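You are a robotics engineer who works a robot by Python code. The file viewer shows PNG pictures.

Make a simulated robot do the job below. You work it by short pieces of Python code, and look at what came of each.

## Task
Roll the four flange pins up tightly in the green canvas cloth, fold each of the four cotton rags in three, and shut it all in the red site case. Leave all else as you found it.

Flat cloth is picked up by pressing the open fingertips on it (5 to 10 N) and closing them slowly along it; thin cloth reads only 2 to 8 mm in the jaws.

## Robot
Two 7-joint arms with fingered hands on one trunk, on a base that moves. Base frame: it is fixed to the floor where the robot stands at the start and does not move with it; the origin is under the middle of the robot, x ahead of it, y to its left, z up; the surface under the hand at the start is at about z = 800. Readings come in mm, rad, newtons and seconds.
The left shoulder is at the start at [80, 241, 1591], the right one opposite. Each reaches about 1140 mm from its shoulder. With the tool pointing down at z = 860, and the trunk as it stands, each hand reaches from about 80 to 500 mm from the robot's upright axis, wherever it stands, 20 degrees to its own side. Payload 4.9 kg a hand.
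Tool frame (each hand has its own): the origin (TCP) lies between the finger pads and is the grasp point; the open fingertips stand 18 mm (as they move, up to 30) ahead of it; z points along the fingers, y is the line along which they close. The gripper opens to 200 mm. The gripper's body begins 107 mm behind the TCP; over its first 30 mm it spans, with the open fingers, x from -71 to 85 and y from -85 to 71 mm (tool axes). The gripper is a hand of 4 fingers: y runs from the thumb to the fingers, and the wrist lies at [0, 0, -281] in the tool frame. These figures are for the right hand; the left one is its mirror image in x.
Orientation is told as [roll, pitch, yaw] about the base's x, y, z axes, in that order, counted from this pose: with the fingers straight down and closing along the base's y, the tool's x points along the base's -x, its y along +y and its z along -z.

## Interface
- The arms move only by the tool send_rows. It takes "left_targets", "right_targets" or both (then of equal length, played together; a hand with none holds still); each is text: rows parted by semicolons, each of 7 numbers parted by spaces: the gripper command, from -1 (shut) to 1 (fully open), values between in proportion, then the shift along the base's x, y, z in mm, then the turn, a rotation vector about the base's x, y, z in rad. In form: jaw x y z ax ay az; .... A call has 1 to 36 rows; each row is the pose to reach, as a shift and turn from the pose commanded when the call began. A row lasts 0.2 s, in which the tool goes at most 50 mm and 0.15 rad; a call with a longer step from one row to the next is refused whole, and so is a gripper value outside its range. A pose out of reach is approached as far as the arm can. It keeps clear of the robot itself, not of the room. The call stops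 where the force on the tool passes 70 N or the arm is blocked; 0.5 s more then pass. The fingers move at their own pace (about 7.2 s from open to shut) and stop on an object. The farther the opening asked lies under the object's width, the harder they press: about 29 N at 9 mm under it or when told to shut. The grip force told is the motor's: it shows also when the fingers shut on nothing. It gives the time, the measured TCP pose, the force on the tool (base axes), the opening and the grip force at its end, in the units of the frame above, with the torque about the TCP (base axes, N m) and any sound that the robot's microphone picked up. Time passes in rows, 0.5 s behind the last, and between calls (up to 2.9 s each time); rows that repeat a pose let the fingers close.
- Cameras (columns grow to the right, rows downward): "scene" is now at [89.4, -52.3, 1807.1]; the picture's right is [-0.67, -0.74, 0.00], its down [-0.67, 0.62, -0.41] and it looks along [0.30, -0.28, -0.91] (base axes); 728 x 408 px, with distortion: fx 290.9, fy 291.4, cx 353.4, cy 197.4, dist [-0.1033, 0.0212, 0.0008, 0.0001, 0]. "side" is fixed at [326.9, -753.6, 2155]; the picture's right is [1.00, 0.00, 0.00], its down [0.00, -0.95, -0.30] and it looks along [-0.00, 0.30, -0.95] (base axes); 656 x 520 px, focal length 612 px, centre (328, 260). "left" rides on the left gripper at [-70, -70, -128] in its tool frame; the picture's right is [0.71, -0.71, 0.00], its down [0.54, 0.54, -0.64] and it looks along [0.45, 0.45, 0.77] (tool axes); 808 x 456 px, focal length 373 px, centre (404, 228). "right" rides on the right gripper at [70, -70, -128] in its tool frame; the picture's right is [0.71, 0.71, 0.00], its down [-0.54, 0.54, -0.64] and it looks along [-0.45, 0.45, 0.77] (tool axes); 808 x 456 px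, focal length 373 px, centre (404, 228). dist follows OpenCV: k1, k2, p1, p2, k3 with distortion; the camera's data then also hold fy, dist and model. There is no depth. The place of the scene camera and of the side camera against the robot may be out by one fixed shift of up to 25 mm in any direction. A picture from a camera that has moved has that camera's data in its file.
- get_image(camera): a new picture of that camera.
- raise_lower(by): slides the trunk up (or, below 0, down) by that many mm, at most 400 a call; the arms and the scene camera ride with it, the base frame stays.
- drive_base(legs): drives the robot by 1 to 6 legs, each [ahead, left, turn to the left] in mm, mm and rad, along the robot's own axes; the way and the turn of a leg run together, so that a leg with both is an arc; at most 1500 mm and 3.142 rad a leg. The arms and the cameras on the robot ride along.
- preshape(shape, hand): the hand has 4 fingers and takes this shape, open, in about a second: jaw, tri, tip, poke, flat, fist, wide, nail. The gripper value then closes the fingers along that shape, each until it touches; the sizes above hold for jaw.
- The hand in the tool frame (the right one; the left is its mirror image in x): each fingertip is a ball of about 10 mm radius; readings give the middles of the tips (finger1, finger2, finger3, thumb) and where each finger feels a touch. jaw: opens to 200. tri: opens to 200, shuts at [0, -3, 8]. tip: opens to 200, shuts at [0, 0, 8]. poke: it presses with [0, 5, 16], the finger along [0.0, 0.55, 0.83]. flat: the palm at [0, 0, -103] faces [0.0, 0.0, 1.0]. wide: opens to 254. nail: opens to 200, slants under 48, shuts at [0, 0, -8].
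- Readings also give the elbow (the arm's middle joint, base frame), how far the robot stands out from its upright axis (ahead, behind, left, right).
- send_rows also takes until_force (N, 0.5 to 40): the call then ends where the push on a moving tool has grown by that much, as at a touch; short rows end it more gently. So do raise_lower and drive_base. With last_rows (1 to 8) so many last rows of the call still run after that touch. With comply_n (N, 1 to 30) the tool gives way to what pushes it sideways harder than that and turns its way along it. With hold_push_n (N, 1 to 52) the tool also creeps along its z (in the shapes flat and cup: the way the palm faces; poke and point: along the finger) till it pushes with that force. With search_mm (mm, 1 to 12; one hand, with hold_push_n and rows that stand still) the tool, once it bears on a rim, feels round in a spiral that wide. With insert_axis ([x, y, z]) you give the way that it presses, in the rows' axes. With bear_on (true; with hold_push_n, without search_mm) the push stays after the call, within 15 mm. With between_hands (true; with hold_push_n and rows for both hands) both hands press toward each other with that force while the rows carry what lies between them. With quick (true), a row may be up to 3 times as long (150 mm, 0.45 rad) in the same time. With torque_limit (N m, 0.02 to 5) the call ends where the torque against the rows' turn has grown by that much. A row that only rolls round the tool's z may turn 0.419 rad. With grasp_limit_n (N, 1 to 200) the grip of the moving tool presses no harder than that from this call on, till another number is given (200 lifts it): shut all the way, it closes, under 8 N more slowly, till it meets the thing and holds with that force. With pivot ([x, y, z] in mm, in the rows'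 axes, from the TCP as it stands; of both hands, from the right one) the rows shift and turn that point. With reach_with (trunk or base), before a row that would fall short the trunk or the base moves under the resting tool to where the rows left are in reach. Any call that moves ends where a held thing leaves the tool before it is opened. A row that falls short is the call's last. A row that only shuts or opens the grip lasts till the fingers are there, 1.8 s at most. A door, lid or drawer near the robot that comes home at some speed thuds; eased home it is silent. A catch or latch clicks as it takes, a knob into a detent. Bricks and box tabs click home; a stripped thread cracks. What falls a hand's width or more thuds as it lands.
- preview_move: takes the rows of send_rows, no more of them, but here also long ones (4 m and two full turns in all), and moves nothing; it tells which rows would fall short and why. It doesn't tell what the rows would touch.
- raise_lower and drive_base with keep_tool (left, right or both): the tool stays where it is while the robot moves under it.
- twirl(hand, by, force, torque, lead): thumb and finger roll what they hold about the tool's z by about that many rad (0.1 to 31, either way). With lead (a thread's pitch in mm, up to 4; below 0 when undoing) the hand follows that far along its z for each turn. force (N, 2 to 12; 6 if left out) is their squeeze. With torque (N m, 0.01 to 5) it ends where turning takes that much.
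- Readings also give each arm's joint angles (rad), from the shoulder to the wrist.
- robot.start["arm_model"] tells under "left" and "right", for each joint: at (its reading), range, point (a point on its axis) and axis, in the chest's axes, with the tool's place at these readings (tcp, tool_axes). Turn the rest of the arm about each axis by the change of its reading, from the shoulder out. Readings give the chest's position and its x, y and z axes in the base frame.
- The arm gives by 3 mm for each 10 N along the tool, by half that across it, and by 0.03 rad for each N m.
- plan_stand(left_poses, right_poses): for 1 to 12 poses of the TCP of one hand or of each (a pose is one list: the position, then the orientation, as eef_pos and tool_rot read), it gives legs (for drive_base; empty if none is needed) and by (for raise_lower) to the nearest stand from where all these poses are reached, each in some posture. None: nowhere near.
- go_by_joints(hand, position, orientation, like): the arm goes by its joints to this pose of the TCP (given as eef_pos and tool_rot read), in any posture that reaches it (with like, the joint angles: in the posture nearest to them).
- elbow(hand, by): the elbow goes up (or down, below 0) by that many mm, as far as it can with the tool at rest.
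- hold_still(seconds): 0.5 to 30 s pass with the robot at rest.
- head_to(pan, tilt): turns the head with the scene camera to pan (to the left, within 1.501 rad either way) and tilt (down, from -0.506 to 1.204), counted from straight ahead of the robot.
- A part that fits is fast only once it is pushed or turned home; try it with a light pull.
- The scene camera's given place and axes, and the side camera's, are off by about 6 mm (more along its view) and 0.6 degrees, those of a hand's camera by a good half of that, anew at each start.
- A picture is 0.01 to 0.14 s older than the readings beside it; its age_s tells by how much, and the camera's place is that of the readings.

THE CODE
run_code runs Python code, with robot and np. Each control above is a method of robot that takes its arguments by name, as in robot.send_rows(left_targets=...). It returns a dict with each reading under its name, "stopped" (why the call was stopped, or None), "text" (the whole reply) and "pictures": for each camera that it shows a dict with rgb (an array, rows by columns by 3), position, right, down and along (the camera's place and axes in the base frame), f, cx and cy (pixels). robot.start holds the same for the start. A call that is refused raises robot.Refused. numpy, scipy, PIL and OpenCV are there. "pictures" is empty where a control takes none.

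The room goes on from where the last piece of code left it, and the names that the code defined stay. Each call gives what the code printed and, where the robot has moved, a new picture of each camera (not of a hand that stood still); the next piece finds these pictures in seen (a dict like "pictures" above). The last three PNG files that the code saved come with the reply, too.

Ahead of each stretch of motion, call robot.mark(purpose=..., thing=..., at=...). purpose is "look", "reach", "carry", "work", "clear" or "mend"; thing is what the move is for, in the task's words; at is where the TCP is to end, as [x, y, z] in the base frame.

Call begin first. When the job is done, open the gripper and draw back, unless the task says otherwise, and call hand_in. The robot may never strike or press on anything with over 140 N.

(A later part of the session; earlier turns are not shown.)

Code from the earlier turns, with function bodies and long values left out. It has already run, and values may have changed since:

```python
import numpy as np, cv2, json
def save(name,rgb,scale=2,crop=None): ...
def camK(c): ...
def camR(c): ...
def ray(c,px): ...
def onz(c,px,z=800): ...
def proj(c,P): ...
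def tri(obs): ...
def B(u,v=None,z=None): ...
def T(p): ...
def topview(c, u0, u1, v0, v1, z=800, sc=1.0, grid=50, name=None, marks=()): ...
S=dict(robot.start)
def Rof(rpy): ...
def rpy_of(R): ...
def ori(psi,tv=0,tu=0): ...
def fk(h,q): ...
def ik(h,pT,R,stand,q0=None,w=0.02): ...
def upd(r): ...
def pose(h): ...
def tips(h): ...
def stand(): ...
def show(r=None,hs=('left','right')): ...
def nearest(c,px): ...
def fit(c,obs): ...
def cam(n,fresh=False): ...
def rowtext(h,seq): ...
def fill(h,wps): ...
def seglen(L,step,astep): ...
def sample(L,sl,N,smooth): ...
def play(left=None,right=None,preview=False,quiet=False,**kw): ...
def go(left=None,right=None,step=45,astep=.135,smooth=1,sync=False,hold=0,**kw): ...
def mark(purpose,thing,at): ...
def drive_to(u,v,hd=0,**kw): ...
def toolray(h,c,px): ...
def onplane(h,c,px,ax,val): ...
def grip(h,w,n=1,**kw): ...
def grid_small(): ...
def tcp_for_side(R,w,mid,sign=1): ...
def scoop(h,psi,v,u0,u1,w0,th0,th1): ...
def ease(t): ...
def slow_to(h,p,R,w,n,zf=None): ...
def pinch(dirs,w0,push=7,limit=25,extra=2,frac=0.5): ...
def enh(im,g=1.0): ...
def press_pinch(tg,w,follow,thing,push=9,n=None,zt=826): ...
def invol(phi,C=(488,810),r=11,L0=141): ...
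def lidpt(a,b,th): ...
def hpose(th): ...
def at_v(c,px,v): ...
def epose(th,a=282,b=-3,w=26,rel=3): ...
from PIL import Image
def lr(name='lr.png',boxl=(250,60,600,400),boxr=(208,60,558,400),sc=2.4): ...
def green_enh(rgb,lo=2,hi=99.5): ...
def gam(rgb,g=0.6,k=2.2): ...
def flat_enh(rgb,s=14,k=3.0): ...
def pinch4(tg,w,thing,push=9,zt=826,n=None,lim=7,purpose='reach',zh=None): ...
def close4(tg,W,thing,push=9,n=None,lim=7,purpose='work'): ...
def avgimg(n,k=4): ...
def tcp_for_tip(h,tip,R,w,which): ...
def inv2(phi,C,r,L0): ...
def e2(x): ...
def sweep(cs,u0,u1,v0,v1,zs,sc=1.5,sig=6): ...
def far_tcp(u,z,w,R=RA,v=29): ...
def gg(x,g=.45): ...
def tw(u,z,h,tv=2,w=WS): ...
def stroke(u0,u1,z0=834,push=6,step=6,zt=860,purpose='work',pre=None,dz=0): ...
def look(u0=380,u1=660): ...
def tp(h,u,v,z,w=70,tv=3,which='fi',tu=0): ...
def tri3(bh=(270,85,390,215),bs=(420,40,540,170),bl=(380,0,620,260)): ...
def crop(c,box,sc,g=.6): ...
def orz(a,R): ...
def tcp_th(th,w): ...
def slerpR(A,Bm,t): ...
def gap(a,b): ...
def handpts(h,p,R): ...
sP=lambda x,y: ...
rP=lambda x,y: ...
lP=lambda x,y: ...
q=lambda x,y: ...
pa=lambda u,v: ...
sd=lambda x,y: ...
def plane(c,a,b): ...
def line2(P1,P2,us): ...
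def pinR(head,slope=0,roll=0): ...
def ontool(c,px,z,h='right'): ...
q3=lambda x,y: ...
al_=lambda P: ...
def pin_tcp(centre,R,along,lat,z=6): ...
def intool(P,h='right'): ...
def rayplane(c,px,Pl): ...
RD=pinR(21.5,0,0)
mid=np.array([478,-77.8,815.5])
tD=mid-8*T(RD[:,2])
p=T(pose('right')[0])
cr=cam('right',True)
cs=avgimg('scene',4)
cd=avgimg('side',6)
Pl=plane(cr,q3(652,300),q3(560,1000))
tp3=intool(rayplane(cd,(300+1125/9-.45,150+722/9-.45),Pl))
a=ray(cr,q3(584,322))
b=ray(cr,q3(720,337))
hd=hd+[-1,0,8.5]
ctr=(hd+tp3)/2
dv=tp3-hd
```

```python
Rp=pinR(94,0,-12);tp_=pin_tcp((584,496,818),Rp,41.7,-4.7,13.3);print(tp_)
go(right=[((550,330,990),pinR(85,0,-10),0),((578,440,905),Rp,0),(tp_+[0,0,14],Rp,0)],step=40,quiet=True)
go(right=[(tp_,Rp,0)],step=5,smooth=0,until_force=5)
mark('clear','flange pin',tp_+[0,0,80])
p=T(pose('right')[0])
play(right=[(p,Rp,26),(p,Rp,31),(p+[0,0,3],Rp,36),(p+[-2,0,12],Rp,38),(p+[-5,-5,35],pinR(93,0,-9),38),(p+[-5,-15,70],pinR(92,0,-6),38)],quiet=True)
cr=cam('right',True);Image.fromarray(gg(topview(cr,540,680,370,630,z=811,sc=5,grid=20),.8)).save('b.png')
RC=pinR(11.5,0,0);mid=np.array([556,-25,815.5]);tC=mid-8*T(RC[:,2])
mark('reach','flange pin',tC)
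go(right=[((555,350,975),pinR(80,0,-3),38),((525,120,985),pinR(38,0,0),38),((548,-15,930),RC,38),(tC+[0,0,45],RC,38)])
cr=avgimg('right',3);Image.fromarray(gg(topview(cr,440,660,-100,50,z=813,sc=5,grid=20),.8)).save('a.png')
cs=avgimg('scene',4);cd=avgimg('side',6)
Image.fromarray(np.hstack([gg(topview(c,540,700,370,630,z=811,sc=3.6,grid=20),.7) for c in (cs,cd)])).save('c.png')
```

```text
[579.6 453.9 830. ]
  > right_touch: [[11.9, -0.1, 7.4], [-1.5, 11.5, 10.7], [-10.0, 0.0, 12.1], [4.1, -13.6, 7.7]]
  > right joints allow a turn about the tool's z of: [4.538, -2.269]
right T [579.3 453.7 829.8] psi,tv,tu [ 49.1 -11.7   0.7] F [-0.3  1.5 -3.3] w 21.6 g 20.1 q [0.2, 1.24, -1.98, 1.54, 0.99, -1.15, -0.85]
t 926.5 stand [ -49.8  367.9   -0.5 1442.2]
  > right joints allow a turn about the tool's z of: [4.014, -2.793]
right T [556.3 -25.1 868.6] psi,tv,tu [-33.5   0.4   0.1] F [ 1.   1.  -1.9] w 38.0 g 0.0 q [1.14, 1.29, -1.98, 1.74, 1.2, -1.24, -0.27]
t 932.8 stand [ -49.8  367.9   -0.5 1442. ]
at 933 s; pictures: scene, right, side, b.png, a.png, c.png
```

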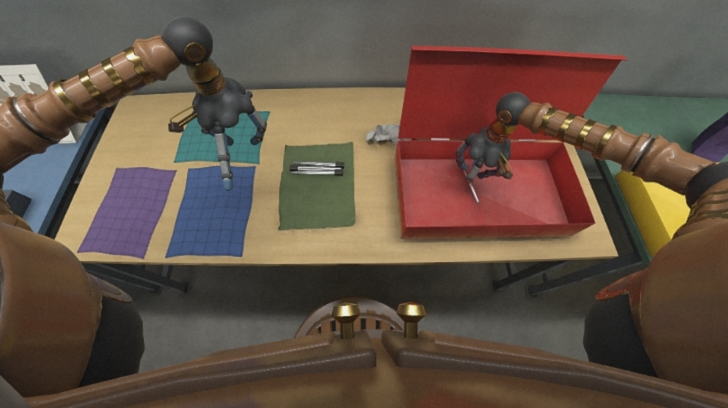

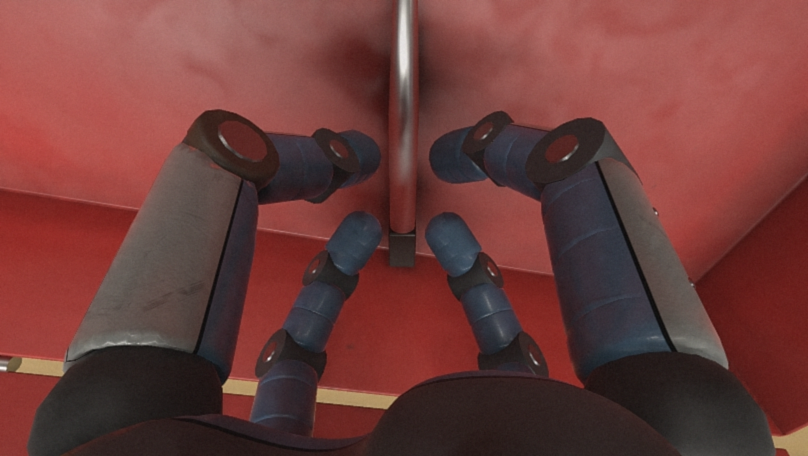

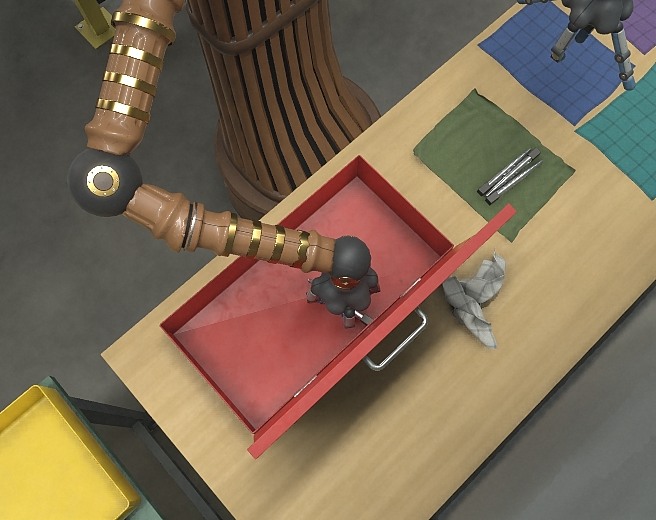

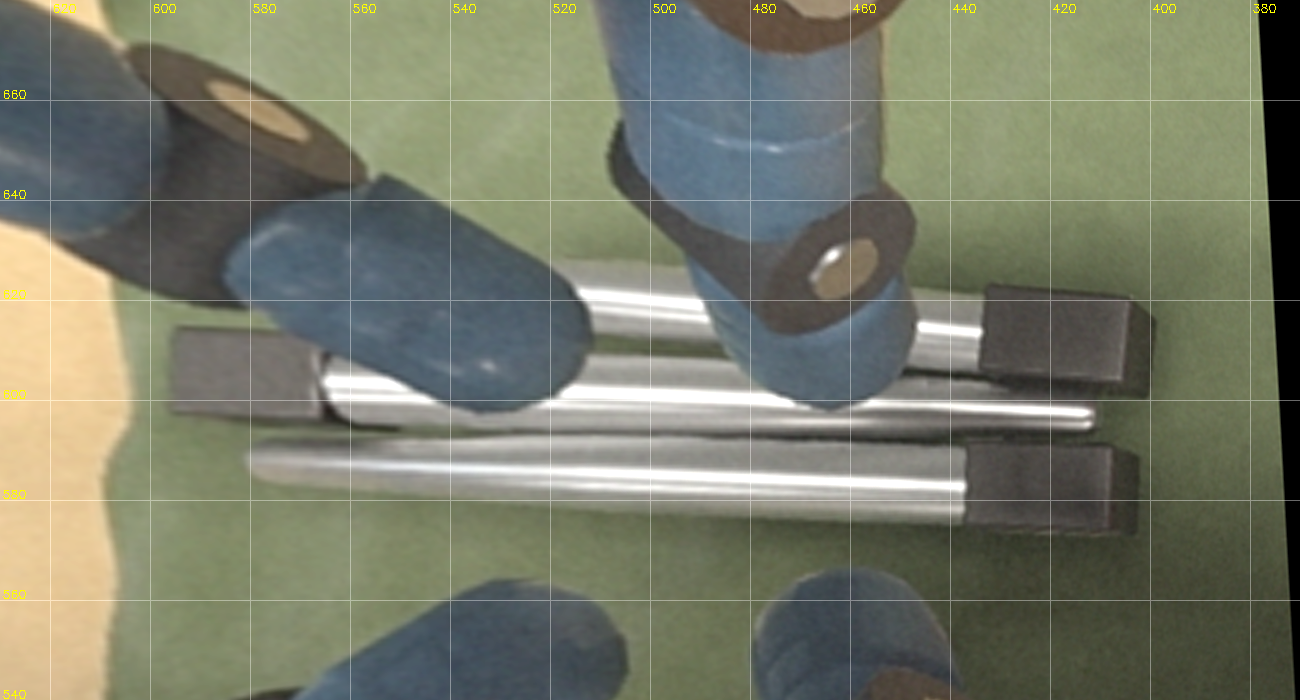

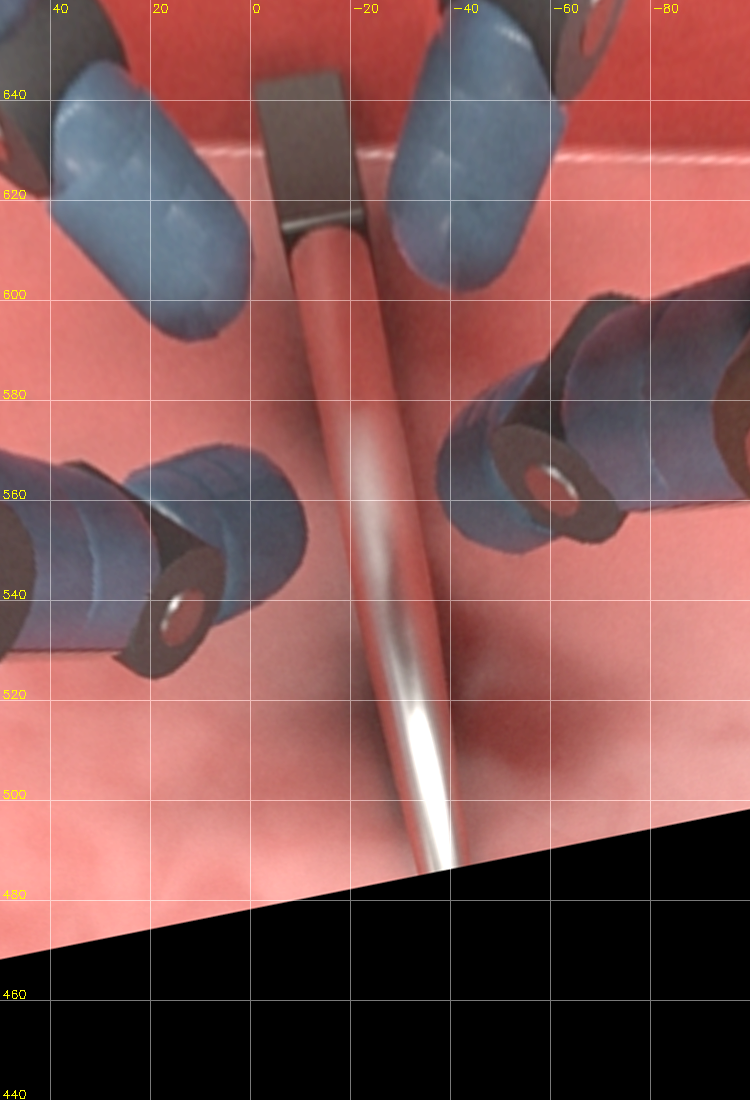

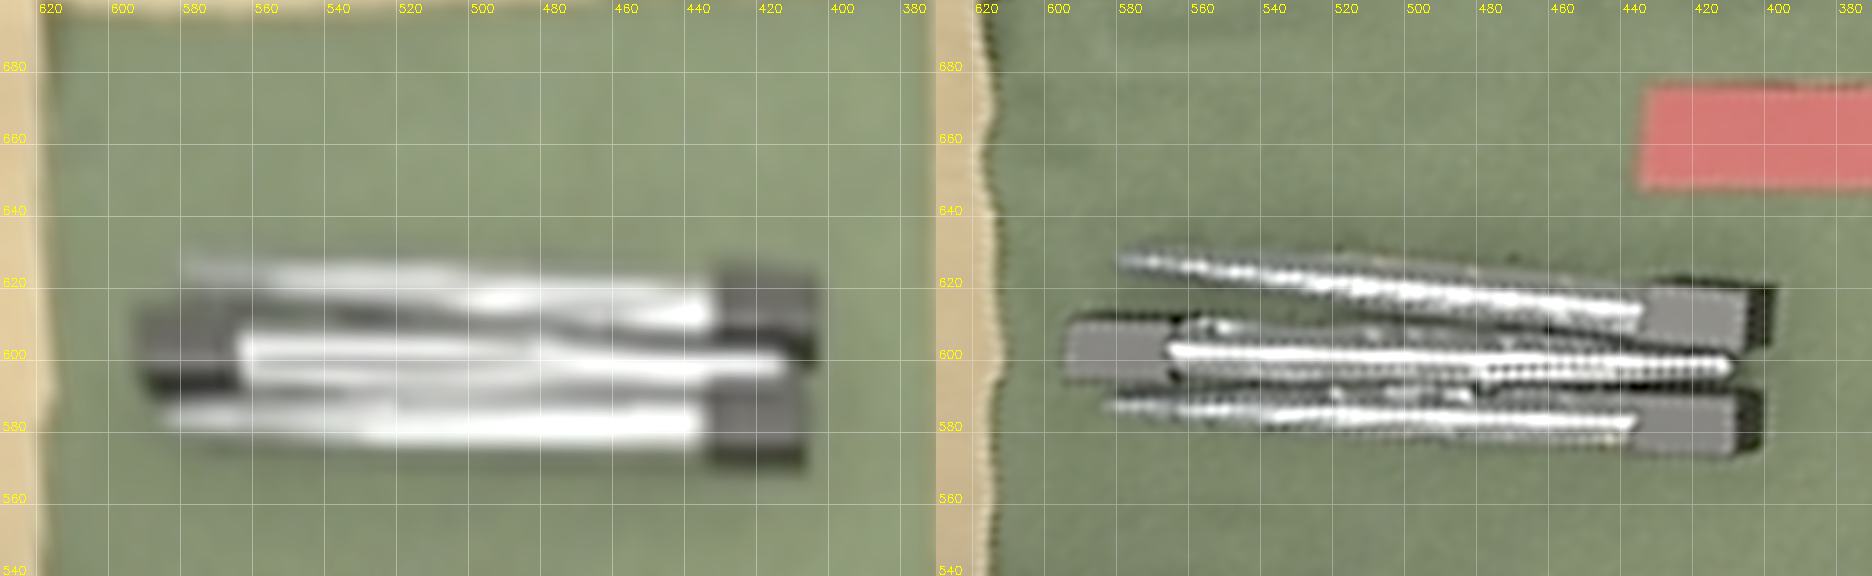

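```python
mid=np.array([561,-24.3,815]);tC=mid-8*T(RC[:,2])
go(right=[(tC+[0,0,10],RC,38)],step=20,smooth=0,quiet=True)
go(right=[(tC+[0,0,-1.5],RC,38)],step=5,smooth=0,until_force=9,quiet=True)
mark('work','flange pin',tC)
grip('right',0,2,grasp_limit_n=20)
p=T(pose('right')[0])
mark('carry','flange pin',(597,505,840))
go(right=[(p+[-4,0,25],RC,0)],step=7,quiet=True)
go(right=[((540,20,905),pinR(25,0,0),0),((525,110,975),pinR(50,0,0),0)],step=30)
print(S['right_fingertips'],S.get('right_touch'))
cr=cam('right',True);Image.fromarray(crop(cr,(200,0,620,400),3,.8)).save('b.png')
cd=avgimg('side',4);Image.fromarray(crop(cd,(310,150,450,290),9,.8)).save('c.png')
```

```text
> left_mean force: [-0.83, 2.27, 0.03]
  > right_mean force: [0.04, -0.38, 2.61]
  > right_touch: [[13.1, 0.7, 7.5], [0.9, 11.9, 6.8], [-8.5, -0.2, 7.7], [5.8, -13.9, 7.7]]
  > right joints allow a turn about the tool's z of: [4.014, -2.793]
right T [561.1 -24.8 822.5] psi,tv,tu [-33.4   0.   -0.3] F [-1.1  0.6  1.3] w 24.6 g 20.0 q [1.12, 1.24, -2.02, 1.66, 1.16, -1.18, -0.28]
t 936.5 stand [ -49.8  367.9   -0.5 1441.6]
  > right_touch: [[11.6, -0.8, 11.2], [-1.5, 12.9, 10.3], [-10.9, 1.5, 13.3], [3.3, -11.5, 8.2]]
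  > right joints allow a turn about the tool's z of: [3.84, -2.443]
right T [524.9 109.9 975. ] psi,tv,tu [ 5.  -0.1  0.1] F [-0.2 -0.2 -4.7] w 24.1 g 20.2 q [0.99, 1.43, -1.92, 2.03, 1.28, -1.32, -0.56]
t 940.7 stand [ -49.8  367.9   -0.5 1442.9]
[[14.6, 5.6, 5.0], [2.6, 17.2, 4.1], [-15.1, -3.8, 5.2], [-0.3, -14.2, 4.3]] [[11.6, -0.8, 11.2], [-1.5, 12.9, 10.3], [-10.9, 1.5, 13.3], [3.3, -11.5, 8.2]]
at 941 s; pictures: scene, right, side, b.png, c.png
```

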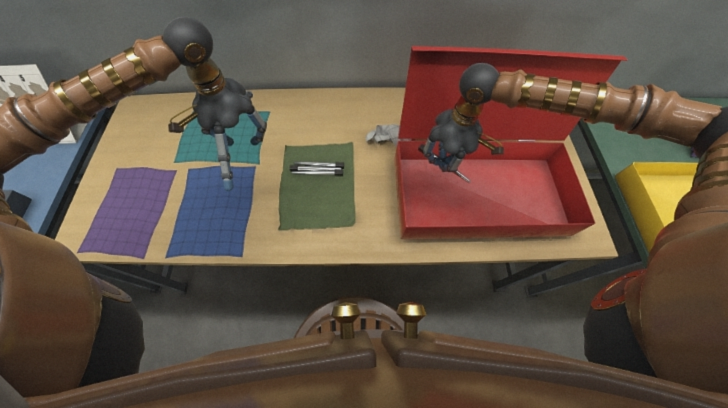

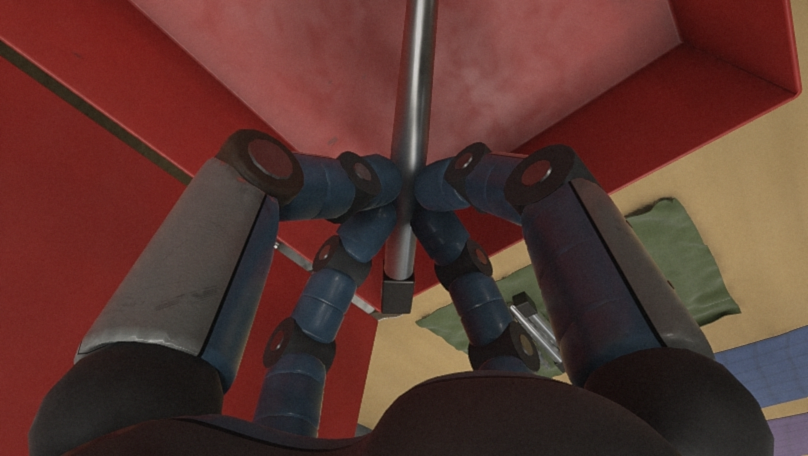

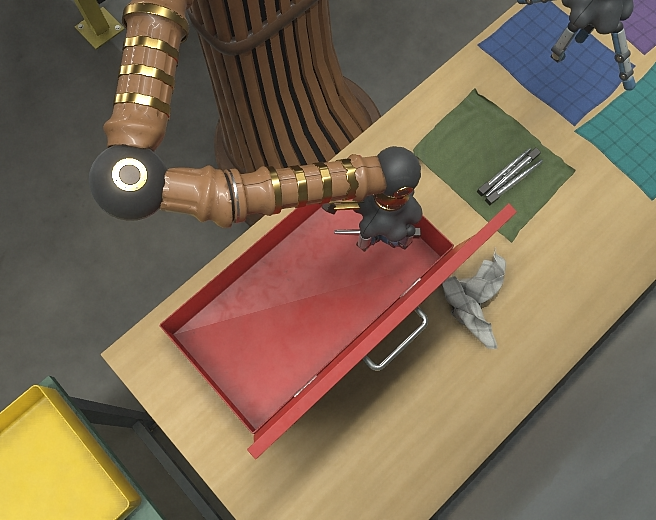

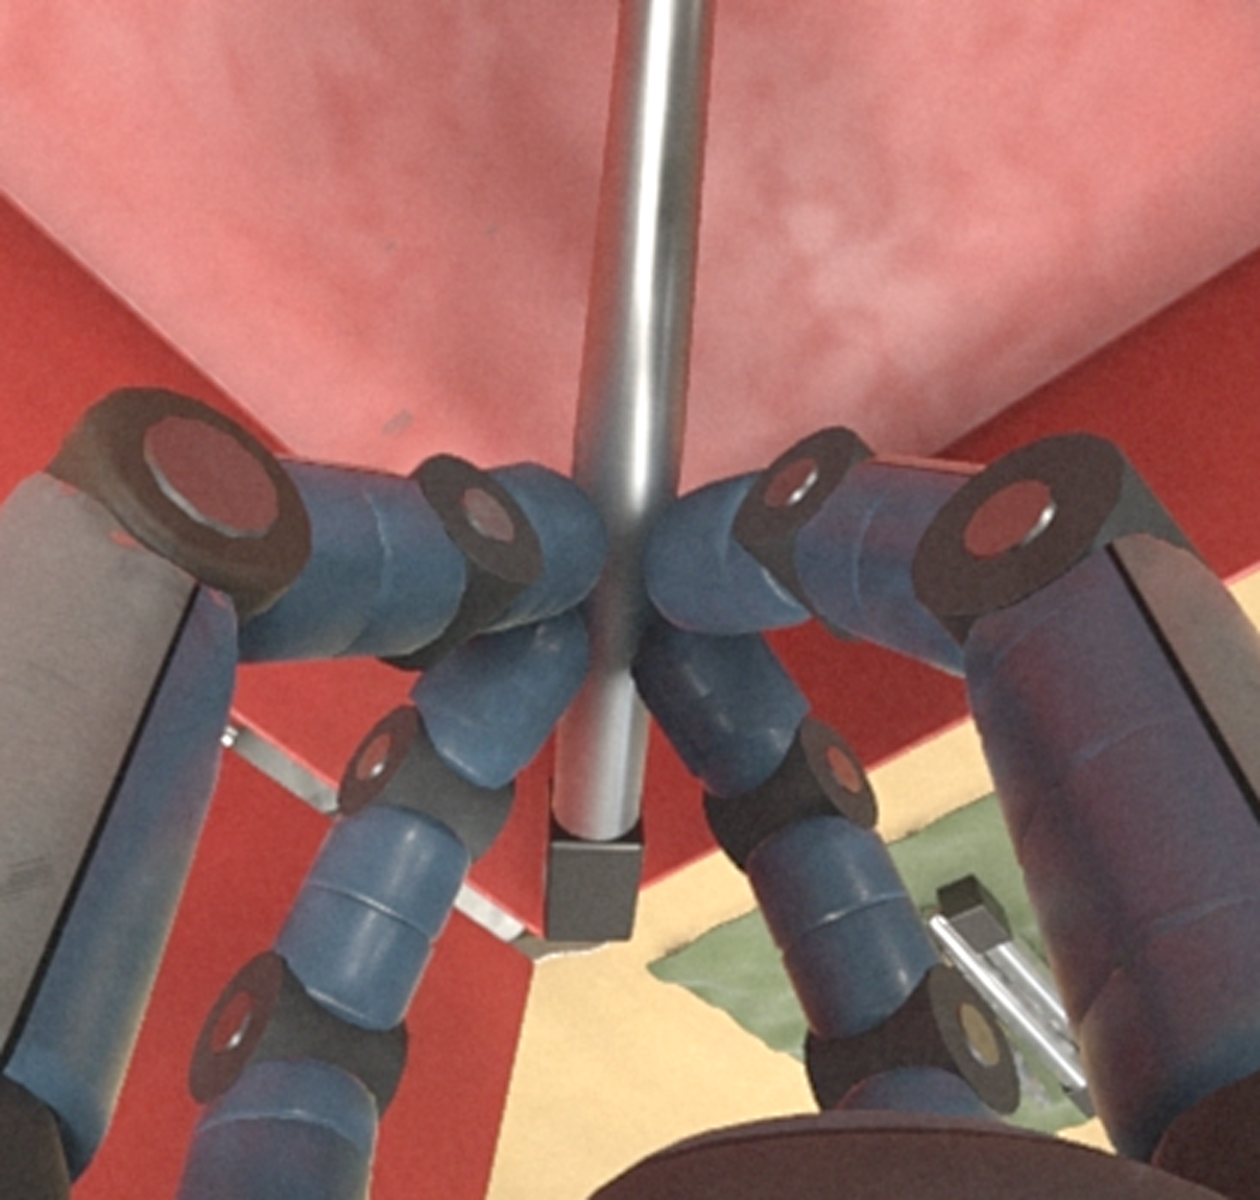

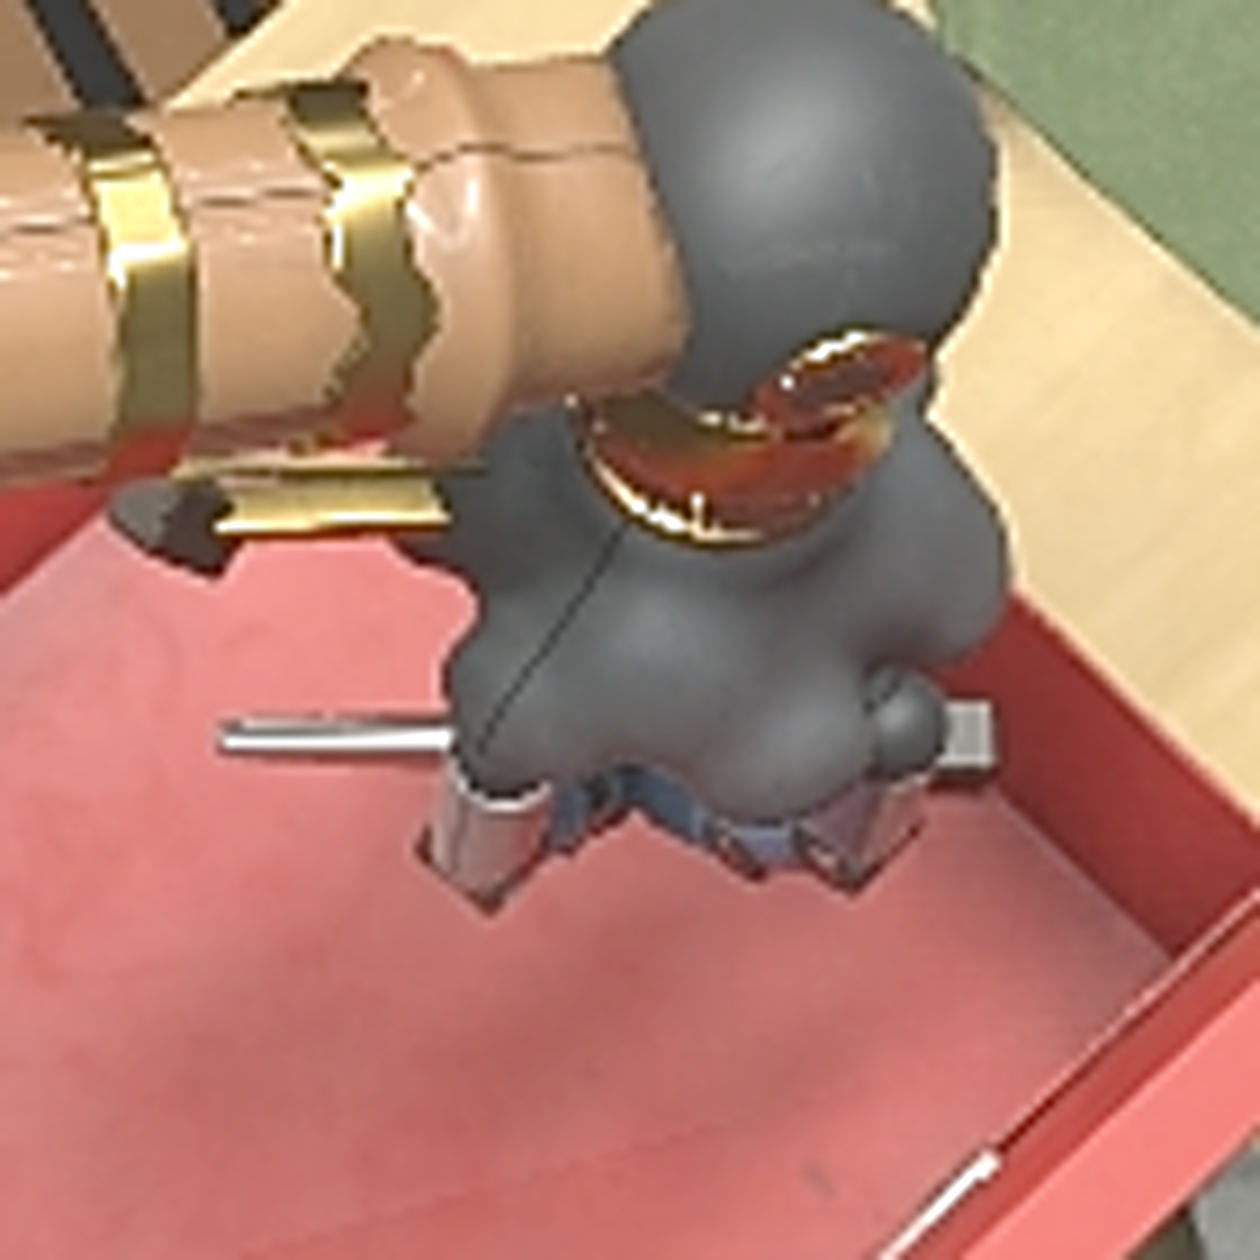

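```python
Pl=plane(cr,q3(668,0),q3(597,830))
tp4=intool(rayplane(cd,(310+218/9-.45,150+738/9-.45),Pl));he=intool(rayplane(cd,(310+993/9-.45,150+745/9-.45),Pl));print(tp4.round(1),he.round(1))
dv=he-tp4;ctr=(he+tp4)/2;hh=np.degrees(np.arctan2(dv[1],dv[0]));print(hh,np.linalg.norm(dv))
Rp=pinR(88.2-hh,1.2,0);tp_=pin_tcp((600.8,502,827),Rp,ctr[0],ctr[1],16);print(tp_)
go(right=[((570,380,990),pinR(84,0,0),0),((598,500,915),Rp,0),(tp_+[0,0,12],Rp,0)],step=40,quiet=True)
go(right=[(tp_+[0,0,-1],Rp,0)],step=4,smooth=0,until_force=5)
print(S['right_fingertips'],S.get('right_touch'))
cr=cam('right',True);Image.fromarray(crop(cr,(200,0,620,400),3,.8)).save('b.png')
```

```text
[-97.3   7.1   7.2] [80.9 -5.3  5.3]
-3.9802865714285103 178.64361541850488
[601.4 509.9 843.2]
  > right_touch: [[11.3, -0.6, 13.5], [-2.4, 13.7, 10.5], [-11.1, 0.6, 12.7], [2.1, -10.7, 8.7]]
  > right joints allow a turn about the tool's z of: [4.363, -1.745]
right T [601.2 509.5 842.4] psi,tv,tu [47.3  0.   1.1] F [ 0.   0.8 -3.6] w 23.7 g 19.7 q [0.04, 1.22, -1.83, 1.23, 1.31, -1.2, -1.12]
t 946.0 stand [ -49.8  367.9   -0.5 1442.3]
[[14.6, 5.6, 5.0], [1.8, 16.7, 4.9], [-15.1, -3.8, 5.2], [0.1, -14.8, 4.8]] [[11.3, -0.6, 13.5], [-2.4, 13.7, 10.5], [-11.1, 0.6, 12.7], [2.1, -10.7, 8.7]]
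at 946 s; pictures: scene, right, side, b.png
```

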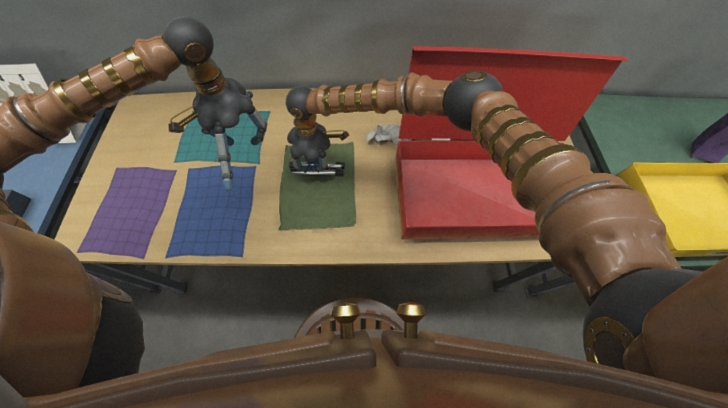

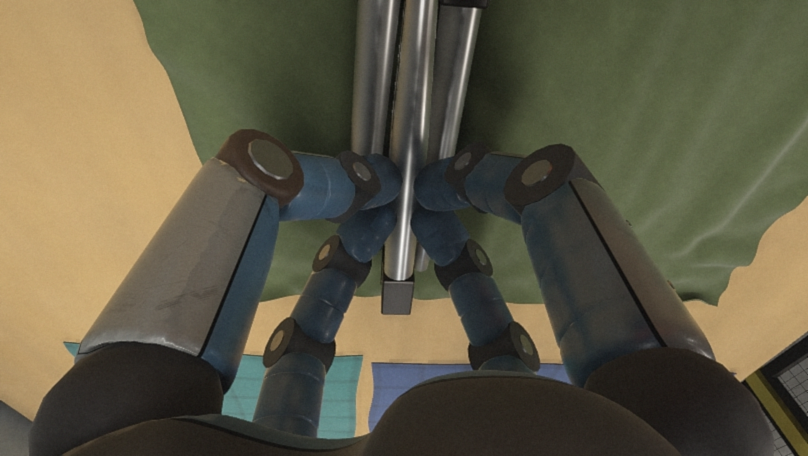

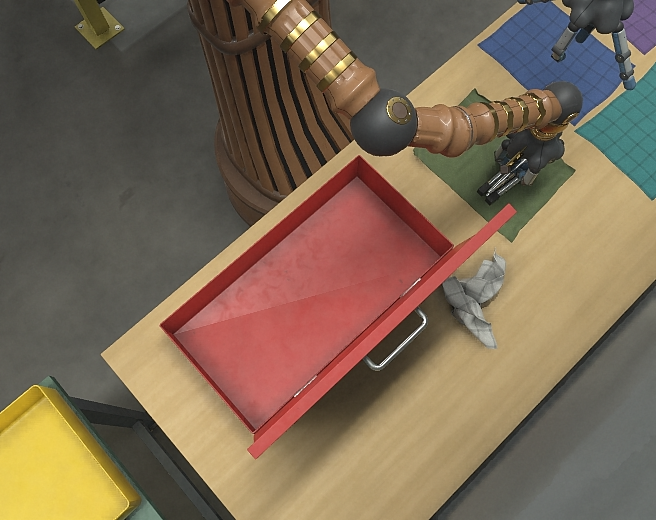

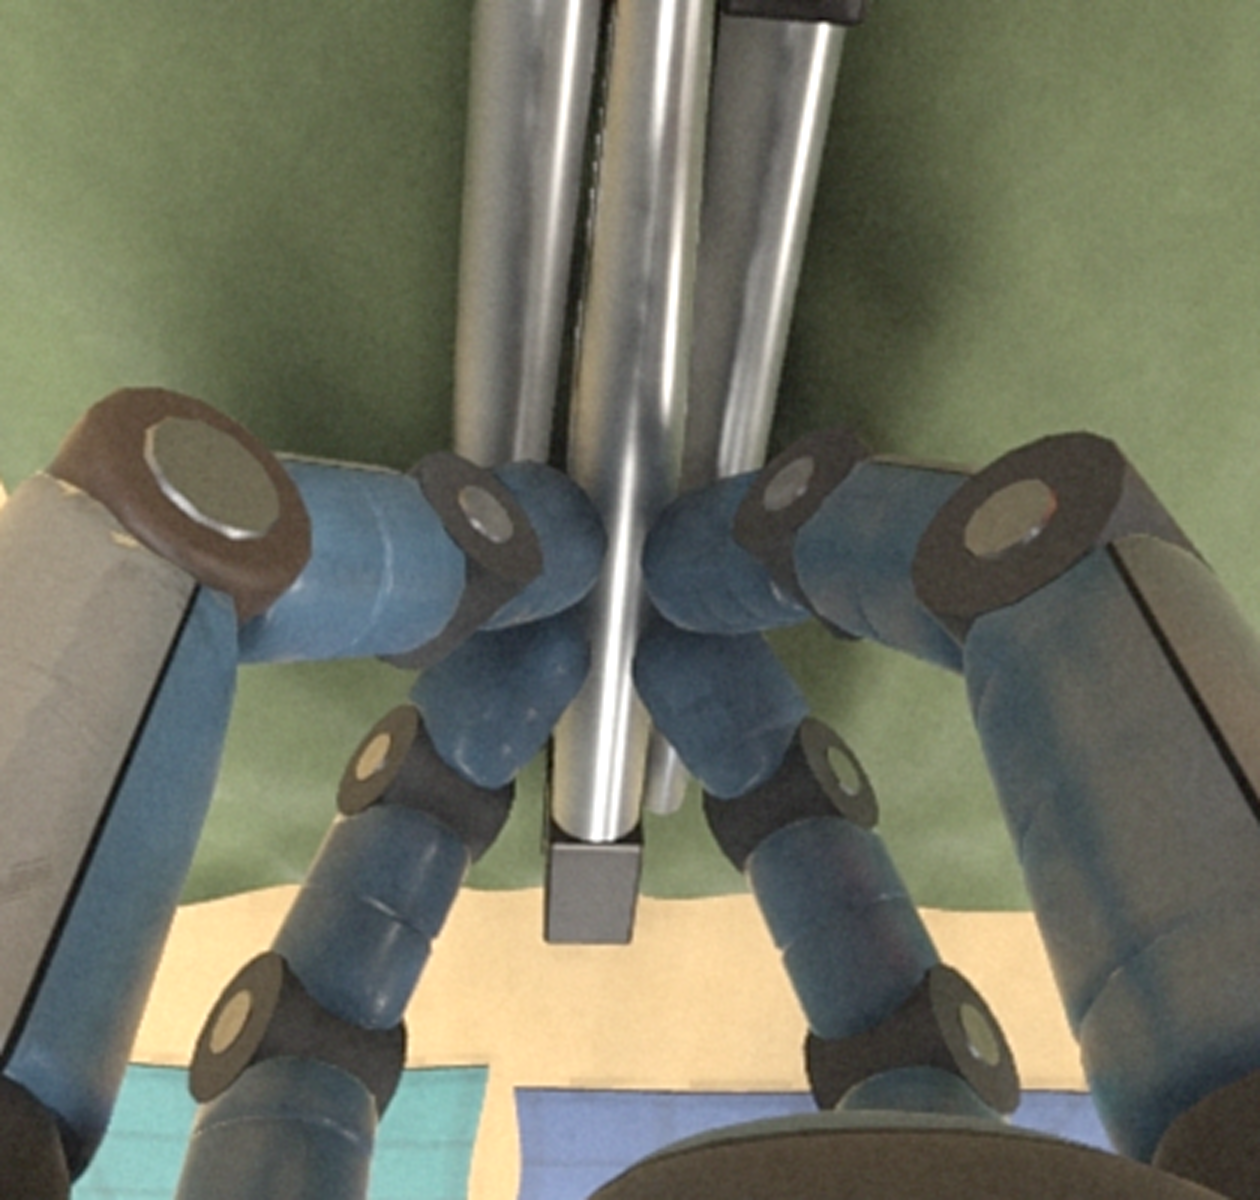

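```python
go(right=[(tp_+[0,0,-5],Rp,0)],step=2,smooth=0,until_force=5)
mark('clear','flange pin',tp_)
p=T(pose('right')[0])
play(right=[(p+[0,-i*.8,0],Rp,22+5.5*i) for i in range(1,15)])
cr=cam('right',True);Image.fromarray(crop(cr,(200,0,620,400),3,.8)).save('b.png')
Image.fromarray(gg(topview(cr,540,680,370,630,z=811,sc=5,grid=20),.8)).save('a.png')
```

```text
> right_touch: [[12.6, -0.2, 13.5], [-2.1, 12.9, 11.0], [-10.9, 0.3, 13.1], [3.4, -10.5, 8.9]]
  > right joints allow a turn about the tool's z of: [4.363, -1.745]
right T [601.3 509.6 838.7] psi,tv,tu [46.8  0.1  1.1] F [ 0.4  1.3 -2.1] w 23.7 g 20.2 q [0.04, 1.21, -1.83, 1.22, 1.31, -1.2, -1.12]
t 947.1 stand [ -49.8  367.9   -0.5 1442.3]
  > right joints allow a turn about the tool's z of: [4.363, -1.745]
right T [601.5 498.3 838.6] psi,tv,tu [47.3  0.2  1.5] F [ 0.2  1.4 -1.9] w 98.5 g 0.1 q [0.07, 1.21, -1.83, 1.24, 1.3, -1.19, -1.13]
t 953.1 stand [ -49.8  367.9   -0.5 1442.3]
at 953 s; pictures: scene, right, side, b.png, a.png
```

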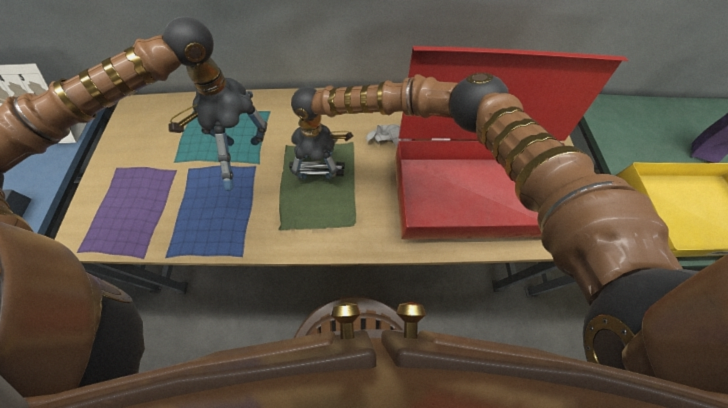

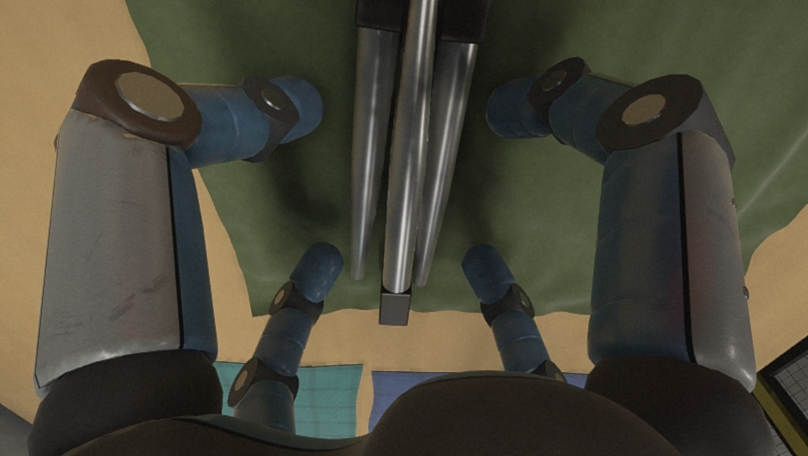

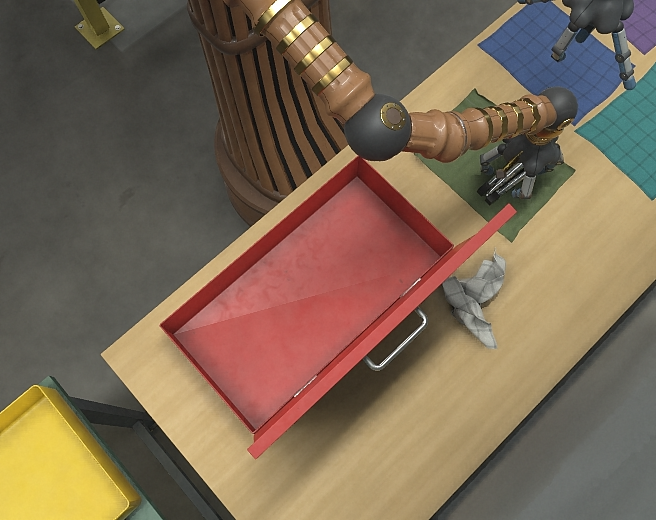

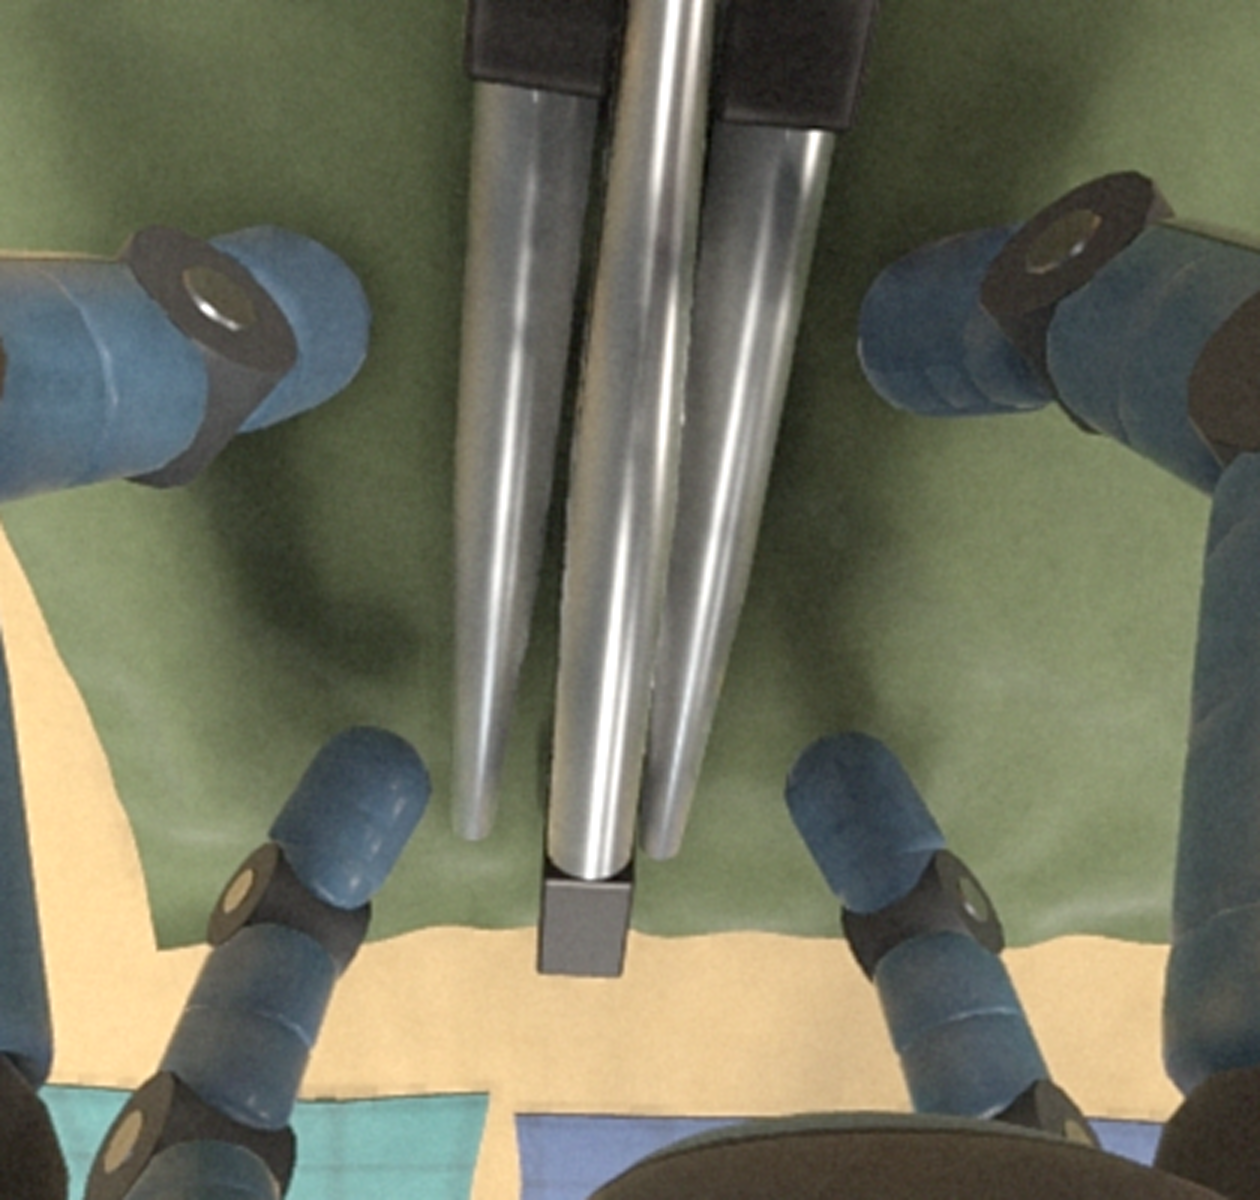

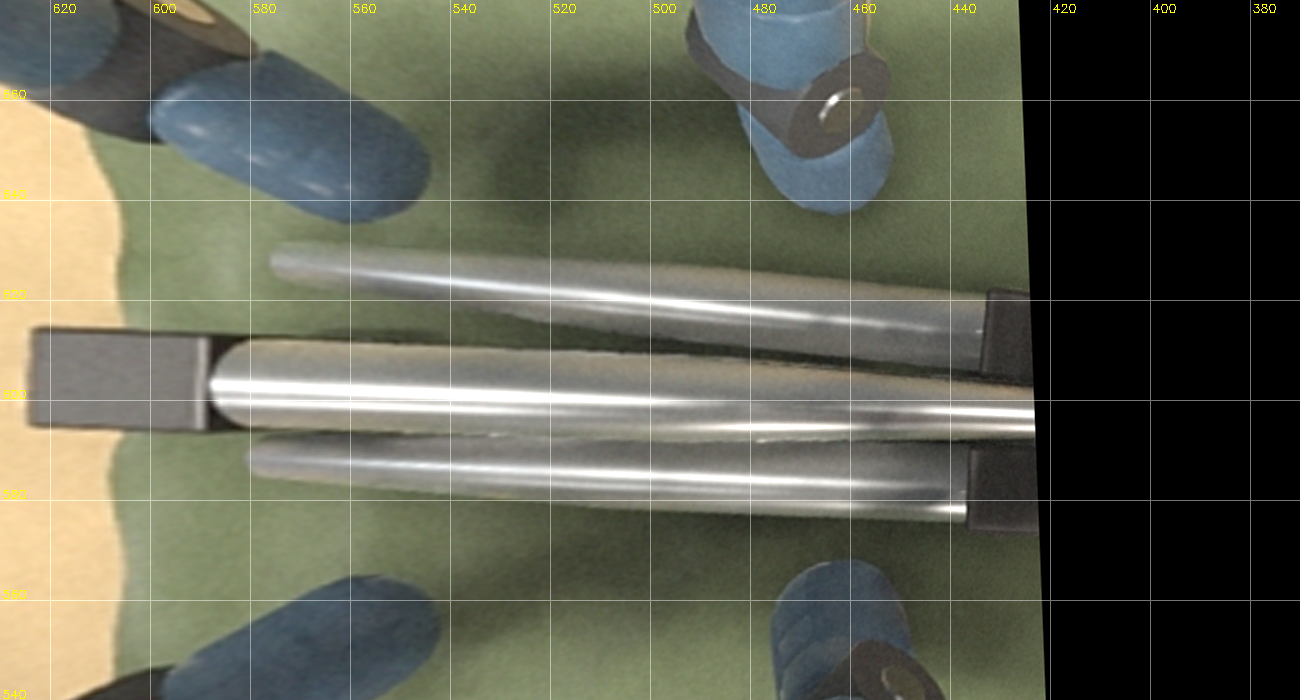

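```python
Rq=pinR(92.3,0,0);c0=np.array([602,503,824.5]);c1=np.array([598.5,503,824.5])
mark('work','flange pins',c1)
go(right=[(c0,Rq,96)],step=7,smooth=0,quiet=True)
play(right=[(c0+(c1-c0)*i/7,Rq,96-4.6*i) for i in range(1,8)]+[(c1,Rq,63.8)],grasp_limit_n=10)
print(S['right_fingertips'])
cr=cam('right',True);Image.fromarray(crop(cr,(200,0,620,400),3,.8)).save('b.png')
```

```text
> right_touch: [[37.8, -4.0, 16.2], [-4.1, 36.3, 16.5], [-36.4, 3.9, 17.2], [5.8, -36.2, 10.1]]
  > right joints allow a turn about the tool's z of: [4.363, -1.745]
right T [598.5 502.2 825.3] psi,tv,tu [47.3  0.  -0.2] F [ 1.5 -0.4  0.9] w 67.6 g 9.7 q [0.03, 1.21, -1.86, 1.2, 1.31, -1.19, -1.12]
t 957.0 stand [ -49.8  367.9   -0.5 1442. ]
[[39.9, 2.1, 6.2], [2.6, 37.2, 5.8], [-39.9, -1.7, 6.7], [0.7, -41.8, 7.1]]
at 957 s; pictures: scene, right, side, b.png
```

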